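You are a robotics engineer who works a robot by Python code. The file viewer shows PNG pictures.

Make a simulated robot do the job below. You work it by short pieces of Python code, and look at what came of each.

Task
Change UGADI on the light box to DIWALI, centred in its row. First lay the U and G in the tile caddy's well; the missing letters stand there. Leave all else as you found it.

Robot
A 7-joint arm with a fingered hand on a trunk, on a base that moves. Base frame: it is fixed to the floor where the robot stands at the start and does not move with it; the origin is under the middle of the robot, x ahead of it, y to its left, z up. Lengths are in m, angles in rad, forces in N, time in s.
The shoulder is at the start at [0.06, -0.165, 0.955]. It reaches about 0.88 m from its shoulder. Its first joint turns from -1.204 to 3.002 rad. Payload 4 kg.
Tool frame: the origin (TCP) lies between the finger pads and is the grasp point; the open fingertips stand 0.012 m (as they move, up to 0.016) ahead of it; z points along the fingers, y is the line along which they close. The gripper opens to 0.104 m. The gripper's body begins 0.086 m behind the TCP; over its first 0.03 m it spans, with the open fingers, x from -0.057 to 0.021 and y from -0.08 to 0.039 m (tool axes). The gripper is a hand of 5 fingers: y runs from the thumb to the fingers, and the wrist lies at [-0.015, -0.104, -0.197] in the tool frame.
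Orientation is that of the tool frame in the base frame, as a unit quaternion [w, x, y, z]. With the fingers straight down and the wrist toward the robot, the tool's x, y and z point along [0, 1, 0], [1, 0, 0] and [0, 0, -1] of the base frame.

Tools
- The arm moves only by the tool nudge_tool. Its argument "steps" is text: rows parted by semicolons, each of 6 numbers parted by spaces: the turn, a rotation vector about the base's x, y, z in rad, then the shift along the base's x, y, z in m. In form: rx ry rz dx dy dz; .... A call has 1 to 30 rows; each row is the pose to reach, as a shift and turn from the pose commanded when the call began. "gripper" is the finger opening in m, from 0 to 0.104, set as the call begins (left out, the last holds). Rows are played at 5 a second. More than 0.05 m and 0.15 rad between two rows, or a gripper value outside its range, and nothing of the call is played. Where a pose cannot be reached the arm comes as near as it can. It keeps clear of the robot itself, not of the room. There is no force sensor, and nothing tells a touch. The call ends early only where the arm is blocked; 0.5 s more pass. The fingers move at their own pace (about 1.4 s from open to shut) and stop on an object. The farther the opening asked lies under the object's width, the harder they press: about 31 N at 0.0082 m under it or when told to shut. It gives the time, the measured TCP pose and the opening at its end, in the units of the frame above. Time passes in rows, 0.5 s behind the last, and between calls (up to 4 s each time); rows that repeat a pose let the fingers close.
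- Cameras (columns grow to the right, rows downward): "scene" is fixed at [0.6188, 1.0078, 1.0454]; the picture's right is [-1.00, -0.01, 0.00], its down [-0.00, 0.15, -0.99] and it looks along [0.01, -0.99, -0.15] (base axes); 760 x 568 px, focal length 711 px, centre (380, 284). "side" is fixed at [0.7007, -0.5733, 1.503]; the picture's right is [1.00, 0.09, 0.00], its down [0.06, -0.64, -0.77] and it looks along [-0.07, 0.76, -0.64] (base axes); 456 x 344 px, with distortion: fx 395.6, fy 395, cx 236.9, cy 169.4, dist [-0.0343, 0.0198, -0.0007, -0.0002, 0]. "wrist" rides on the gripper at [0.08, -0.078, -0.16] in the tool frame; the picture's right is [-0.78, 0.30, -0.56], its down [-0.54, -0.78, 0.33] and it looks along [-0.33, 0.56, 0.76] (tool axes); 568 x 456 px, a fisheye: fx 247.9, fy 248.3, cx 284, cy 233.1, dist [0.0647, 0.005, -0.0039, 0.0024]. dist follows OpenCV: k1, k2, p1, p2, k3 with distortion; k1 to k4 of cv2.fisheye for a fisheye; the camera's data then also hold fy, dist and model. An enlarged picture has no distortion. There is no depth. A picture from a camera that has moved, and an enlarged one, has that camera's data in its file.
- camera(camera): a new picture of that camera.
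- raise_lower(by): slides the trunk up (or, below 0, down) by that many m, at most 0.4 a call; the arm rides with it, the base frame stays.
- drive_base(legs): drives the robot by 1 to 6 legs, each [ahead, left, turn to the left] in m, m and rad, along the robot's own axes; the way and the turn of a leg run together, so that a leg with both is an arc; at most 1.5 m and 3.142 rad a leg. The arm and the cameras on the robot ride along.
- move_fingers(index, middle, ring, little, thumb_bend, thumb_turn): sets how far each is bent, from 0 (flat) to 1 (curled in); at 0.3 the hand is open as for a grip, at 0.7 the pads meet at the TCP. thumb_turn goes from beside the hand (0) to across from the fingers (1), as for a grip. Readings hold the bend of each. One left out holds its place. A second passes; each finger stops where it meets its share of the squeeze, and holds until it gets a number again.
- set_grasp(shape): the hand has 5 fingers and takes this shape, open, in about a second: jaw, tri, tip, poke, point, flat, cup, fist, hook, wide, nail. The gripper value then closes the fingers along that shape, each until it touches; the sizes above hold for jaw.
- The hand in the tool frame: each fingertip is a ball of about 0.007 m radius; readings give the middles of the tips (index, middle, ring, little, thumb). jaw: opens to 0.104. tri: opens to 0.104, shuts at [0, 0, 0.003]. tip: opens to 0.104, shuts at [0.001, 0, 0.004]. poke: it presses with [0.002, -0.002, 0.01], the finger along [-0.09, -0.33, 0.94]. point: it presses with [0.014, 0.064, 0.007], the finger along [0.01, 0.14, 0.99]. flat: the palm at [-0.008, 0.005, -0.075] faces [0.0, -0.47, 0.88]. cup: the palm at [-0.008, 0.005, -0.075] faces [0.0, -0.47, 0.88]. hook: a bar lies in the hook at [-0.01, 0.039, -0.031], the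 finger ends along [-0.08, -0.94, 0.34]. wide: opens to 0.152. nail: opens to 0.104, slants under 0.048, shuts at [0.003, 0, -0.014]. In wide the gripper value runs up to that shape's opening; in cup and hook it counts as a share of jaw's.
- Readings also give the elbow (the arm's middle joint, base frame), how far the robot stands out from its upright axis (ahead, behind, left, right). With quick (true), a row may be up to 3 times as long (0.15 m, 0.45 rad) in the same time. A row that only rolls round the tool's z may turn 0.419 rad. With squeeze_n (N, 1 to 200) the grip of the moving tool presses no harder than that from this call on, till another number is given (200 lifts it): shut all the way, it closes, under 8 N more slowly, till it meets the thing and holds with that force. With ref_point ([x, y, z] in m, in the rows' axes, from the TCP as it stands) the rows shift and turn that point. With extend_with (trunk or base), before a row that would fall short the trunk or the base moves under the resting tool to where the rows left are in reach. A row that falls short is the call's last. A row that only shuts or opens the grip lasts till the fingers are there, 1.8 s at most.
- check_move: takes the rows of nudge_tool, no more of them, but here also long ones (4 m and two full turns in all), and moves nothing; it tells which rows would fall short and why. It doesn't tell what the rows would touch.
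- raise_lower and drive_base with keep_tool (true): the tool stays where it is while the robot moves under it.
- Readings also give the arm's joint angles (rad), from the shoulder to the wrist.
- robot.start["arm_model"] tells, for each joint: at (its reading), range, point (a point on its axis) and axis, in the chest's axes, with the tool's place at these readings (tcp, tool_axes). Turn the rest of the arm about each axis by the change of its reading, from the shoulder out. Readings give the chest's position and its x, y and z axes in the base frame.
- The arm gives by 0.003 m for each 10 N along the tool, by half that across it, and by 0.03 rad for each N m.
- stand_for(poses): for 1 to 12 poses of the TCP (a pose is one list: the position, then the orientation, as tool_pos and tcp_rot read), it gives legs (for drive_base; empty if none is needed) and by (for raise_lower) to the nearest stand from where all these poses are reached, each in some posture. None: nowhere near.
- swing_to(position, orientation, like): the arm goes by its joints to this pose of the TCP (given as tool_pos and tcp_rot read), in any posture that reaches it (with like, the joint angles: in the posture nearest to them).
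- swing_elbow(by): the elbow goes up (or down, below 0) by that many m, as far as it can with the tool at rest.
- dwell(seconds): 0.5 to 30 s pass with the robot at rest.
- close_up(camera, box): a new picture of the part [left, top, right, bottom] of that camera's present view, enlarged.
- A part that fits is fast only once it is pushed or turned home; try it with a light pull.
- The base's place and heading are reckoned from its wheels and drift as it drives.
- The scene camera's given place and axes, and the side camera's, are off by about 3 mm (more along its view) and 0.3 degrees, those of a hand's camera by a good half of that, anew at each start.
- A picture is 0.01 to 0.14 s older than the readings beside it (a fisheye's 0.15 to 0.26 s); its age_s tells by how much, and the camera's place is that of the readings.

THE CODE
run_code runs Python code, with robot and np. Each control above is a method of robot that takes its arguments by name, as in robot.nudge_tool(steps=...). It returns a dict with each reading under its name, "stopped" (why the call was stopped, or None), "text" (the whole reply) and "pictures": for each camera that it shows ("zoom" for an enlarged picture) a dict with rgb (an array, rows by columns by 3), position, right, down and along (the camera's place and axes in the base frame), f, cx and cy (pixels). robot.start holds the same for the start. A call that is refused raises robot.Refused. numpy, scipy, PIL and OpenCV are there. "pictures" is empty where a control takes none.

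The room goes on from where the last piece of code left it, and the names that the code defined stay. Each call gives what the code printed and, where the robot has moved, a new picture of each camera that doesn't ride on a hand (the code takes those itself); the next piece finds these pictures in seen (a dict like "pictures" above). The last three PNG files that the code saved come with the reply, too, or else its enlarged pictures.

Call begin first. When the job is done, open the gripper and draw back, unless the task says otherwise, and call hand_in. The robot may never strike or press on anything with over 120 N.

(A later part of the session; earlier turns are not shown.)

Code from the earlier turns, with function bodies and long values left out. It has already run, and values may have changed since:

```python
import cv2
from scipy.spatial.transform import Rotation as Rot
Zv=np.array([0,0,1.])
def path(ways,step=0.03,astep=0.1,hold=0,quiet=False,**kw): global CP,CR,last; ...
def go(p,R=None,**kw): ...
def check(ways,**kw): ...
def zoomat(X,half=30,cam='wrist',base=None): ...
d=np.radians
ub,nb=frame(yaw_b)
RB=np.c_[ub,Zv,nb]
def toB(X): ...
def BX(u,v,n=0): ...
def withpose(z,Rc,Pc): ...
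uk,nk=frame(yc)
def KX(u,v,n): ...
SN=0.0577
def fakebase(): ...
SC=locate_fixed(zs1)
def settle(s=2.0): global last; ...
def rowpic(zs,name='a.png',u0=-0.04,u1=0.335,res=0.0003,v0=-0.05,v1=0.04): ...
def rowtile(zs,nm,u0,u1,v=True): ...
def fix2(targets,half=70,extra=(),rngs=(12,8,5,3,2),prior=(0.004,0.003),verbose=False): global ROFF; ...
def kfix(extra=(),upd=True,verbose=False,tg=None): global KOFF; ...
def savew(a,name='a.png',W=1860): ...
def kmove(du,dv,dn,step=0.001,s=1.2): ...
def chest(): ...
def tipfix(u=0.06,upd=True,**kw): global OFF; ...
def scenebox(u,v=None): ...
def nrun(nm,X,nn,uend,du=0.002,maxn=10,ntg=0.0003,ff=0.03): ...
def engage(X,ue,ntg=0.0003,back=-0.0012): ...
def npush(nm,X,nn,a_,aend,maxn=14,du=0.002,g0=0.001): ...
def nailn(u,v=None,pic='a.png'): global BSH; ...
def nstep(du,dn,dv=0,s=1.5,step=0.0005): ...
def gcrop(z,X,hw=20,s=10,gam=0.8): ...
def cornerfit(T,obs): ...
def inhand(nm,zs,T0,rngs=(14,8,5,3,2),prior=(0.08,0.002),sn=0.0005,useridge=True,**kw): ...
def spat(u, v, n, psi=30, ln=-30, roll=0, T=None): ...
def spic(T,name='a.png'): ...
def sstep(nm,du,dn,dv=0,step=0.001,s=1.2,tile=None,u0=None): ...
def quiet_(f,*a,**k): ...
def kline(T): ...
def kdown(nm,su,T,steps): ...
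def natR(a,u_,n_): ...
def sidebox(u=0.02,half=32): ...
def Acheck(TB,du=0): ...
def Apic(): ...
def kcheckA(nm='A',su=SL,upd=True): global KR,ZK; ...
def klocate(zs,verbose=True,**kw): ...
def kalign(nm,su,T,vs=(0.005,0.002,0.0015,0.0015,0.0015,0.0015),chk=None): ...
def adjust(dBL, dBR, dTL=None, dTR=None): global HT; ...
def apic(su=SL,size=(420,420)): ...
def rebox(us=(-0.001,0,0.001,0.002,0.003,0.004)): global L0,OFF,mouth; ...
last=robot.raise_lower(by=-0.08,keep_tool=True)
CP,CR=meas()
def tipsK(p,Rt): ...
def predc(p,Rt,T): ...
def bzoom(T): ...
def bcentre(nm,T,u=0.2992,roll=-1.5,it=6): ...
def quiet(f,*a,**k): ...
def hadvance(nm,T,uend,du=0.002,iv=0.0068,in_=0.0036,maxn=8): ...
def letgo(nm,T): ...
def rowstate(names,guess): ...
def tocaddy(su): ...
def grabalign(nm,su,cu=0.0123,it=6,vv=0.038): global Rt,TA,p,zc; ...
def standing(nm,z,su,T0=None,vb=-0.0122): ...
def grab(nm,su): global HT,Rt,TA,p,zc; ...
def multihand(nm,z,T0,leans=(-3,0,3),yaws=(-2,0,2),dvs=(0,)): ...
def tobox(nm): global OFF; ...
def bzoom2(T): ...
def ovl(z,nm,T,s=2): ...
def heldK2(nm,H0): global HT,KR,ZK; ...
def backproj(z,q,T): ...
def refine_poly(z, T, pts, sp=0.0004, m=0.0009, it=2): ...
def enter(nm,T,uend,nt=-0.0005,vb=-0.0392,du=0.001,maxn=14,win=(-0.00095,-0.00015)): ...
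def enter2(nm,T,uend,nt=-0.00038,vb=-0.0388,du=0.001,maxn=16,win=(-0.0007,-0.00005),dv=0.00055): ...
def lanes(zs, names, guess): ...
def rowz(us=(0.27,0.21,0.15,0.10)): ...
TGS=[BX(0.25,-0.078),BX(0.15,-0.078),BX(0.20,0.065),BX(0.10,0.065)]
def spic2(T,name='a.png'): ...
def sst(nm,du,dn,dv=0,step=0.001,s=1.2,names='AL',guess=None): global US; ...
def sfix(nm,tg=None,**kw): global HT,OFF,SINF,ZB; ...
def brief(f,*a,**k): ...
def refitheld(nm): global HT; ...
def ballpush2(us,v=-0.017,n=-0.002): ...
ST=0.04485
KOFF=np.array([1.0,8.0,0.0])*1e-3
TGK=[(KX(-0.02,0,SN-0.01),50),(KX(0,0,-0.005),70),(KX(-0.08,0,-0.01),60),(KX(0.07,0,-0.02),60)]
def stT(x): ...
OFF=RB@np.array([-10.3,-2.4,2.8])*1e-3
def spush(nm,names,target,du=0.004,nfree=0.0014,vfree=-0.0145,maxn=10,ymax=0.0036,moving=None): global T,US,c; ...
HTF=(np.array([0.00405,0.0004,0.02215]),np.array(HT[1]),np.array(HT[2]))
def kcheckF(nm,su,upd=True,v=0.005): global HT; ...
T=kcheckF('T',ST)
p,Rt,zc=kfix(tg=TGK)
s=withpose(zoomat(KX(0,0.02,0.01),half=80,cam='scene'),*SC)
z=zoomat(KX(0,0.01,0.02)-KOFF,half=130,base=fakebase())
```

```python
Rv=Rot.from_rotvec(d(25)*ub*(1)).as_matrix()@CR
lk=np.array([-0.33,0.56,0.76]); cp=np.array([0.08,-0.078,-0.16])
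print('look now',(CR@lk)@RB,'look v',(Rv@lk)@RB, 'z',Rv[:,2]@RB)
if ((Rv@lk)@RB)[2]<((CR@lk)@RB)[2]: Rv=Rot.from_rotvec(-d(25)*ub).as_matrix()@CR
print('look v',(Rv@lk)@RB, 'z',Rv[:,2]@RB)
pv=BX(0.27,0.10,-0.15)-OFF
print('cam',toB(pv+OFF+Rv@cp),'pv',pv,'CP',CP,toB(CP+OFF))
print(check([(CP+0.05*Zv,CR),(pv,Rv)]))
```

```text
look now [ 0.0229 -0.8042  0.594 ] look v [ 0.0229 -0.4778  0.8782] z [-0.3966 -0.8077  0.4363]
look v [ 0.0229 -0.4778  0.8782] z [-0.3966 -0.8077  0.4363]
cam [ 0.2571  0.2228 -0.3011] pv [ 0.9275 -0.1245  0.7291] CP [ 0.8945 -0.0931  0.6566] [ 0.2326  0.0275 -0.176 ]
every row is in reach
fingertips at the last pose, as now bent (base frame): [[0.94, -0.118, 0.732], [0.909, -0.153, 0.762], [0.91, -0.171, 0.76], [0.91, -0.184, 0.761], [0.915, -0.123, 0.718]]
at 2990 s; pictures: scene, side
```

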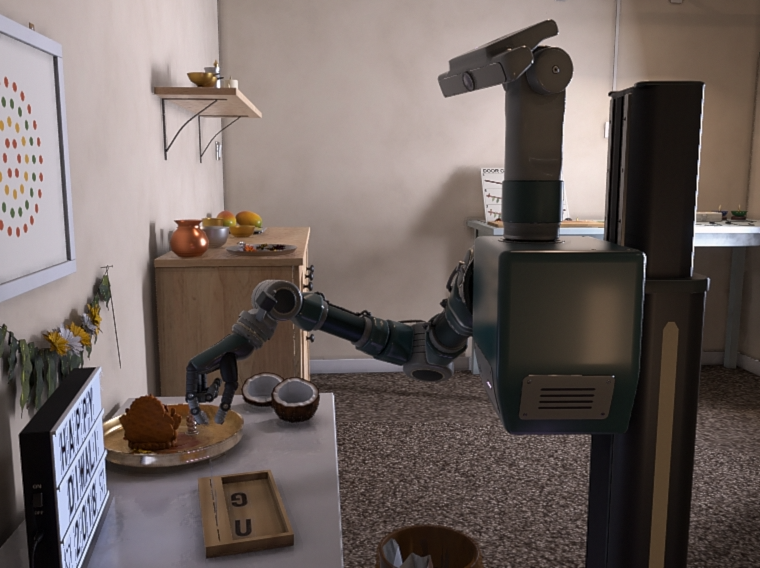

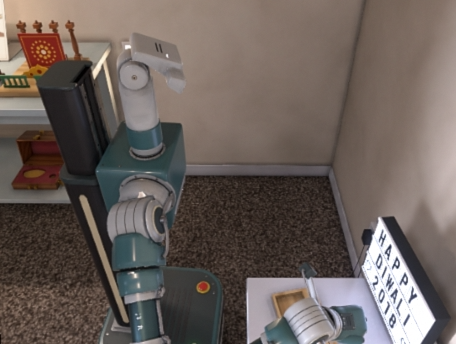

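```python
path([(CP+0.05*Zv,CR),(pv,Rv)],step=0.02,astep=0.06); settle(1.0)
w=robot.camera(camera='wrist')['pictures']['wrist']
z=zoomat(BX(0.148,-0.005,0)-OFF,half=125,base=fakebase())
savew(np.hstack([cv2.resize(w['rgb'],(852,684)),cv2.resize(z['rgb'],(684,684))]))
print(TGS)
```

```text
at [ 0.9265 -0.1228  0.7274] err mm [-1.   1.7 -1.7] rot [-0.004  0.003  0.001] gap 0.0119 q [0.134, 0.902, 0.166, 2.014, 1.297, -0.93, 0.157] chest z 0.8885
[array([ 1.0705, -0.0645,  0.547 ]), array([1.0504, 0.0335, 0.547 ]), array([ 1.0604, -0.0155,  0.69  ]), array([1.0403, 0.0825, 0.69  ])]
at 2993 s; pictures: scene, side, a.png
```

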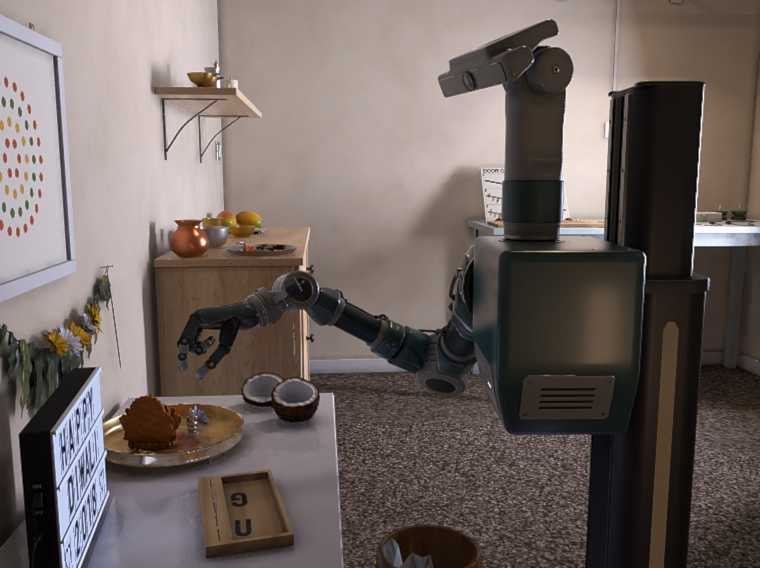

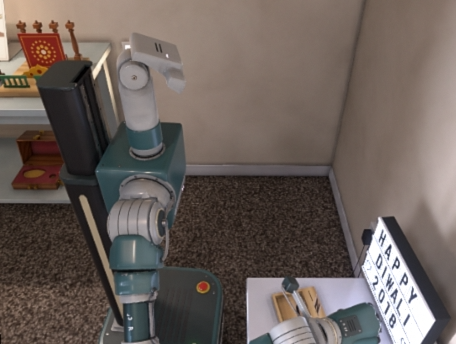

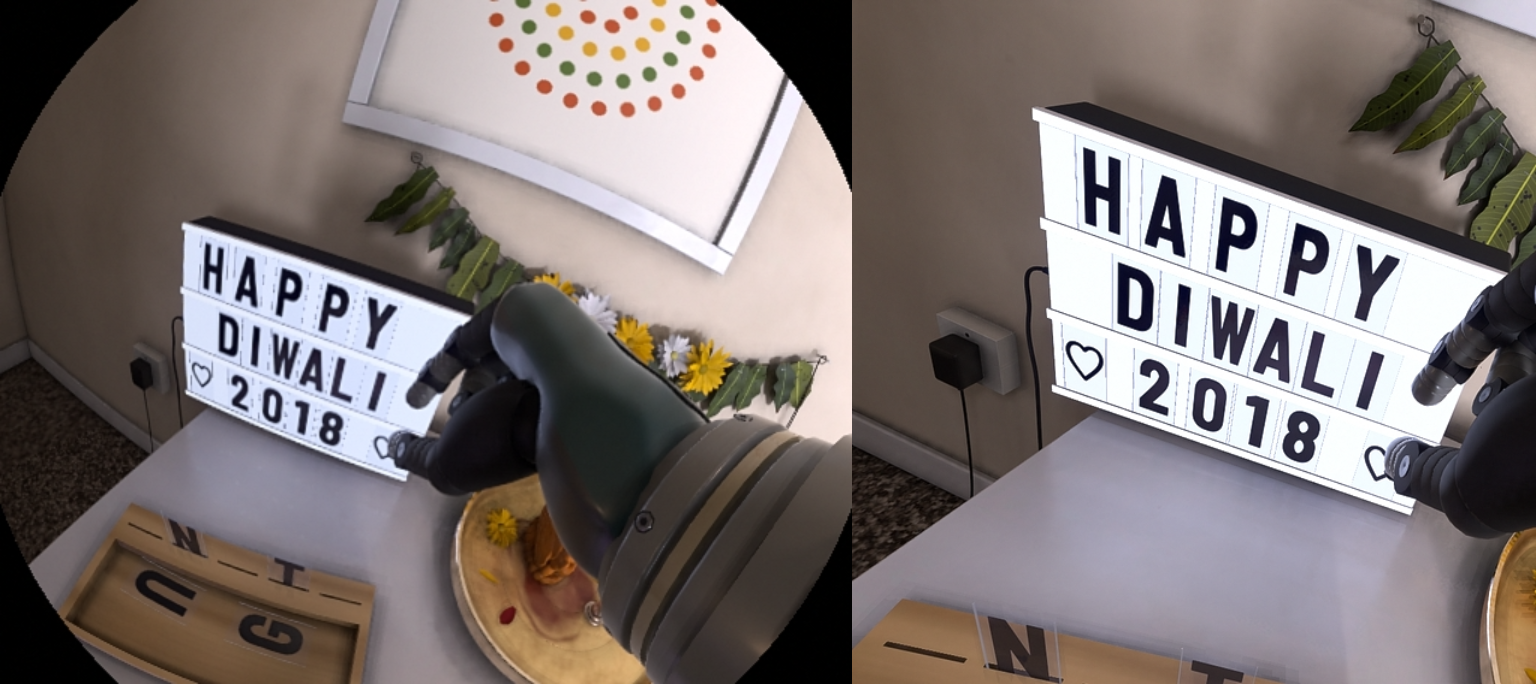

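```python
go(CP+0.05*ub-0.03*nb,step=0.02); settle(1.0)
tg=[BX(u,v,0) for u in (0.05,0.15,0.25) for v in (-0.07,0.0,0.06)]
p,Rt,zc=fix2(tg,half=42,verbose=True,rngs=(20,12,8,5,3,2))
names=['D','I','W','A','L','I2']; guess=[0.0626,0.0971,0.1318,0.1661,0.2006,0.2351]
us=[rowtile(zc,nm,g-0.008,g+0.008) for nm,g in zip(names,guess)]
print('centres',np.round(np.array(us)*1e3,1),'word centre',(us[0]+us[-1])/2*1e3,'margins',(us[0]-0.017+0.0011)*1e3,(0.2975-us[-1]-0.017)*1e3)
im=rowpic(zc,u0=-0.02,u1=0.32,v0=-0.125,v1=0.11,res=0.00025)
```

```text
at [ 0.9051 -0.1772  0.7284] err mm [-3.1  2.3 -0.7] rot [-0.001  0.001 -0.   ] gap 0.0119 q [-0.003, 0.927, 0.367, 1.96, 1.477, -0.967, -0.012] chest z 0.8885
fit n 4678/5287 rms 0.30 [-0.62  3.25 -0.56 -0.78  2.73 -2.4 ] sd [0.06 0.07 0.1  0.01 0.01 0.01]
D c [64.3  -5.35 -1.92] roll 0.08 yaw -0.72 lean -0.34 861 861
I c [97.28 -6.86 -0.13] roll 0.02 yaw -0.04 lean -0.11 655 655
W c [131.99  -6.69  -0.24] roll 0.38 yaw 0.28 lean -0.50 1057 1057
A c [166.4   -6.49  -0.78] roll -0.05 yaw -0.08 lean -0.23 521 521
L c [200.03  -7.96   1.69] roll 0.28 yaw -0.48 lean 0.54 1035 1035
I2 c [235.08  -6.79  -0.06] roll 0.14 yaw 0.29 lean 0.32 380 380
centres [ 64.3  97.3 132.  166.4 200.  235.1] word centre 149.68892693941035 margins 48.39523552997865 45.417381651157925
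at 2995 s; pictures: scene, side, a.png
```

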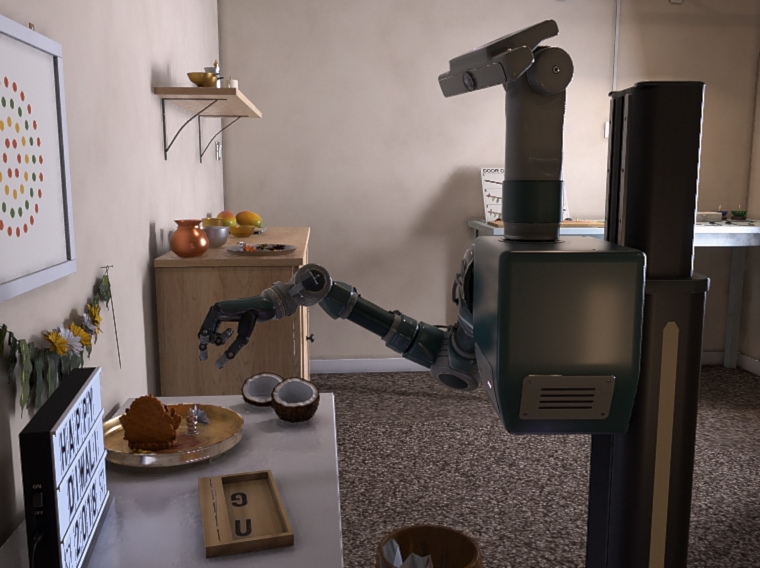

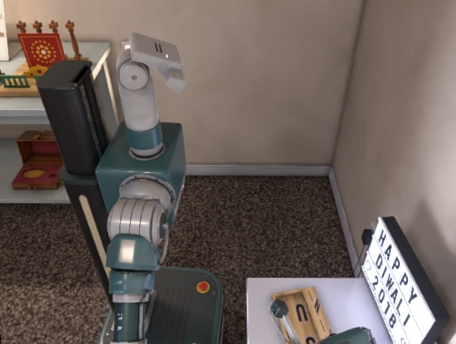

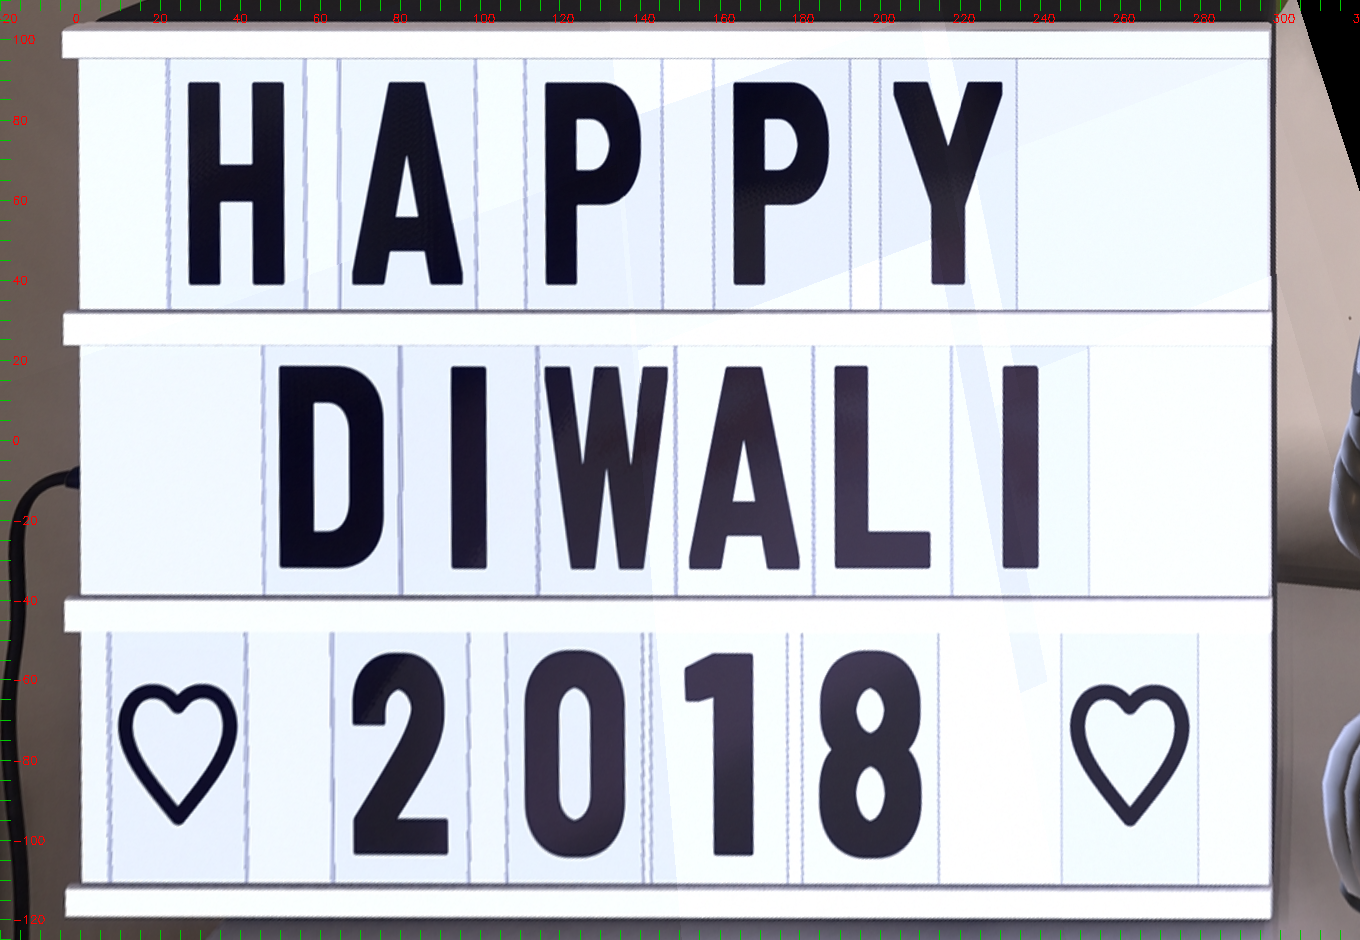

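```python
pb=CP+np.array([-0.12,-0.03,0.10])
print(check([(pb,CR)]))
go(pb,step=0.02,gripper=0.10); settle(3.0)
S=robot.start['pictures']
now={c:robot.camera(camera=c)['pictures'][c]['rgb'] for c in ('scene','side')}
a=np.hstack([S['scene']['rgb'],now['scene']]); b=np.hstack([cv2.resize(S['side']['rgb'],(760,573)),cv2.resize(now['side'],(760,573))])
savew(np.vstack([a,b]))
print(last['text'])
```

```text
every row is in reach
fingertips at the last pose, as now bent (base frame): [[0.801, -0.203, 0.832], [0.77, -0.238, 0.862], [0.77, -0.256, 0.86], [0.771, -0.269, 0.861], [0.776, -0.208, 0.818]]
at [ 0.7898 -0.2057  0.8275] err mm [ 1.6  3.8 -1.6] rot [-0.001  0.002 -0.003] gap 0.095 q [-0.202, 0.913, 0.956, 2.168, 1.689, -1.316, 0.103] chest z 0.8886
t: 3000.4
tool_pos: [0.7903, -0.2056, 0.8273]
tcp_rot: [-0.007, 0.578, 0.755, 0.309]
finger_gap: 0.095
shape: tip
bend: [0.33, 0.93, 0.95, 0.96, 0.34, 0.98]
fingertips: [[-0.0008, 0.0539, 0.0038], [-0.0086, -0.0037, -0.047], [-0.0248, -0.007, -0.055], [-0.0363, -0.0078, -0.0613], [0.0, -0.0566, 0.0024]]
joint angles: [-0.202, 0.915, 0.955, 2.166, 1.689, -1.314, 0.103]
elbow: [0.4188, -0.3167, 0.6941]
trunk travel left (down, up): [-0.383, 0.527]
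robot x, y, heading: [0.3838, 0.127, 0.012]
stands out: [0.462, 0.24, 0.24, 0.52]
chest position: [0.3842, 0.1222, 0.8886]
chest axes: [[0.9999, 0.0109, -0.0007], [-0.0109, 0.9999, 0.0037], [0.0008, -0.0037, 1.0]]
at 3000 s; pictures: scene, side, a.png
```

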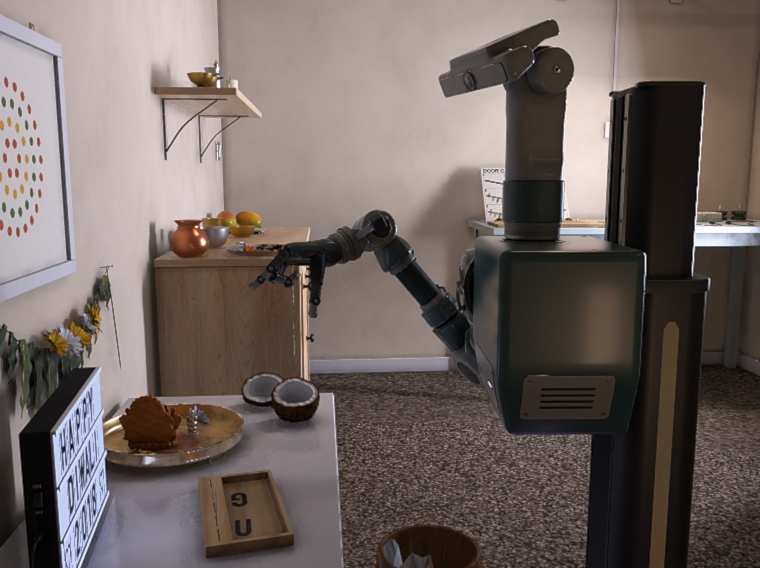

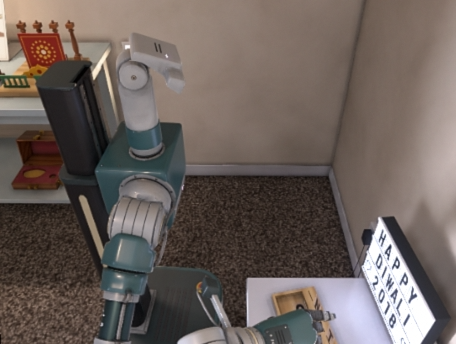

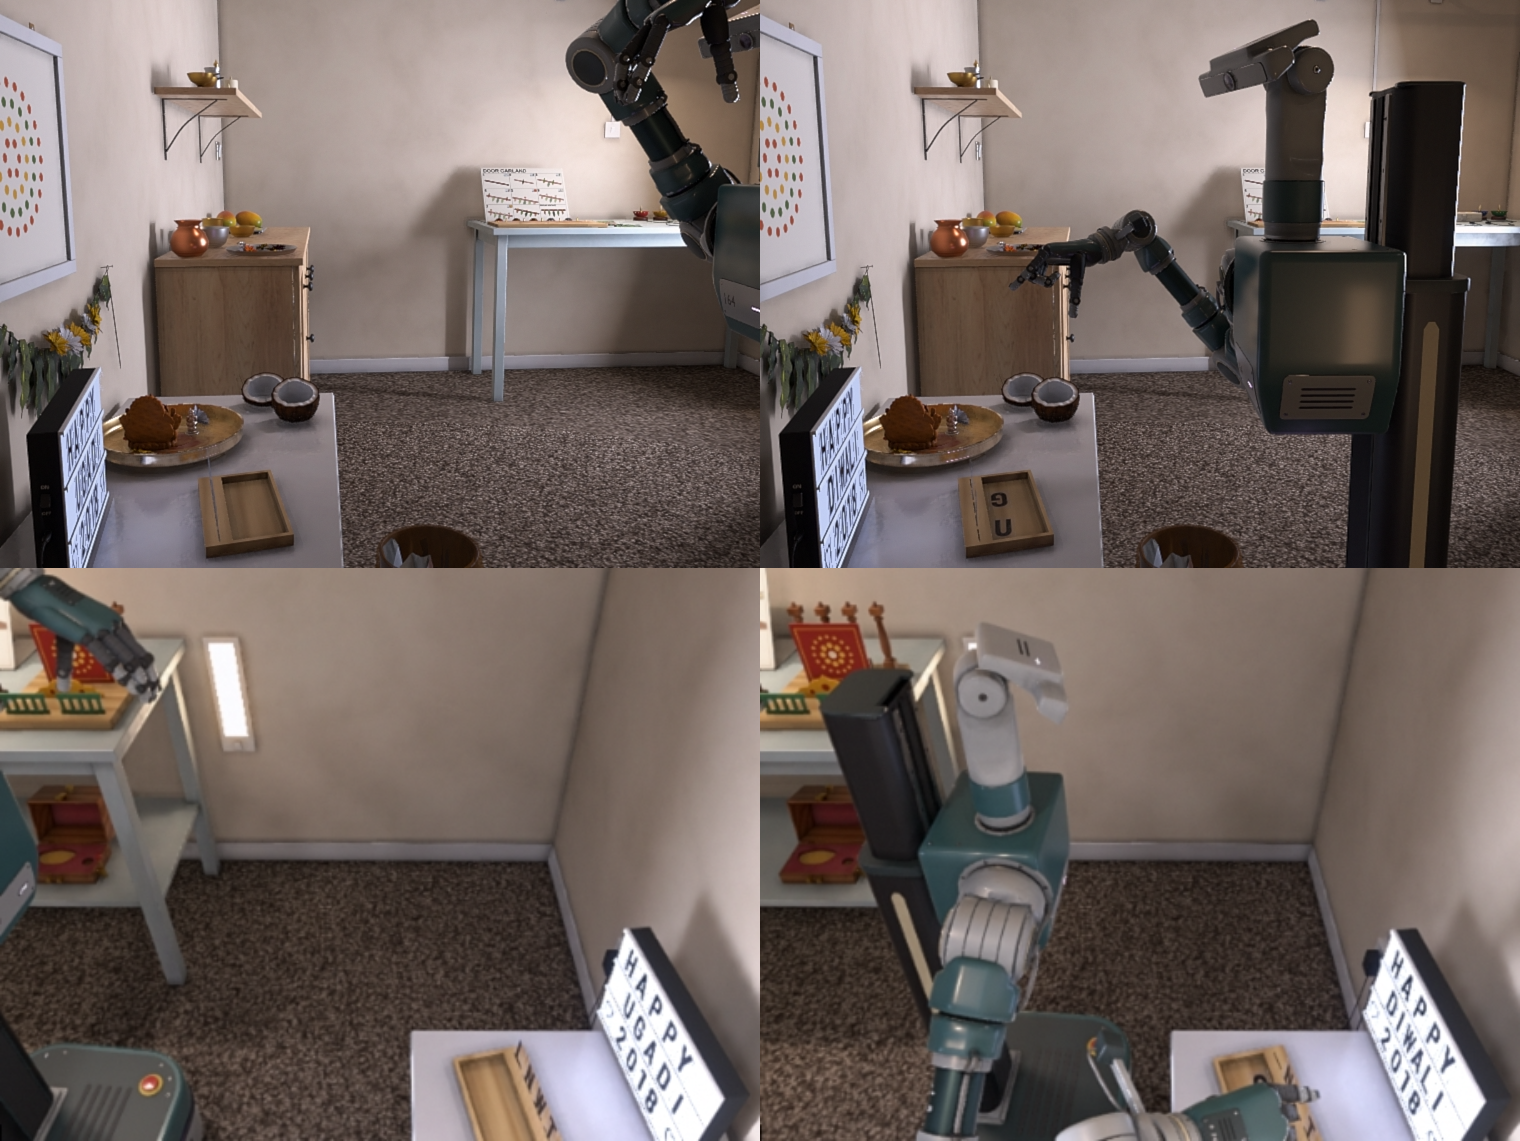

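Request:
hand_in()

```text
Handed in.
```

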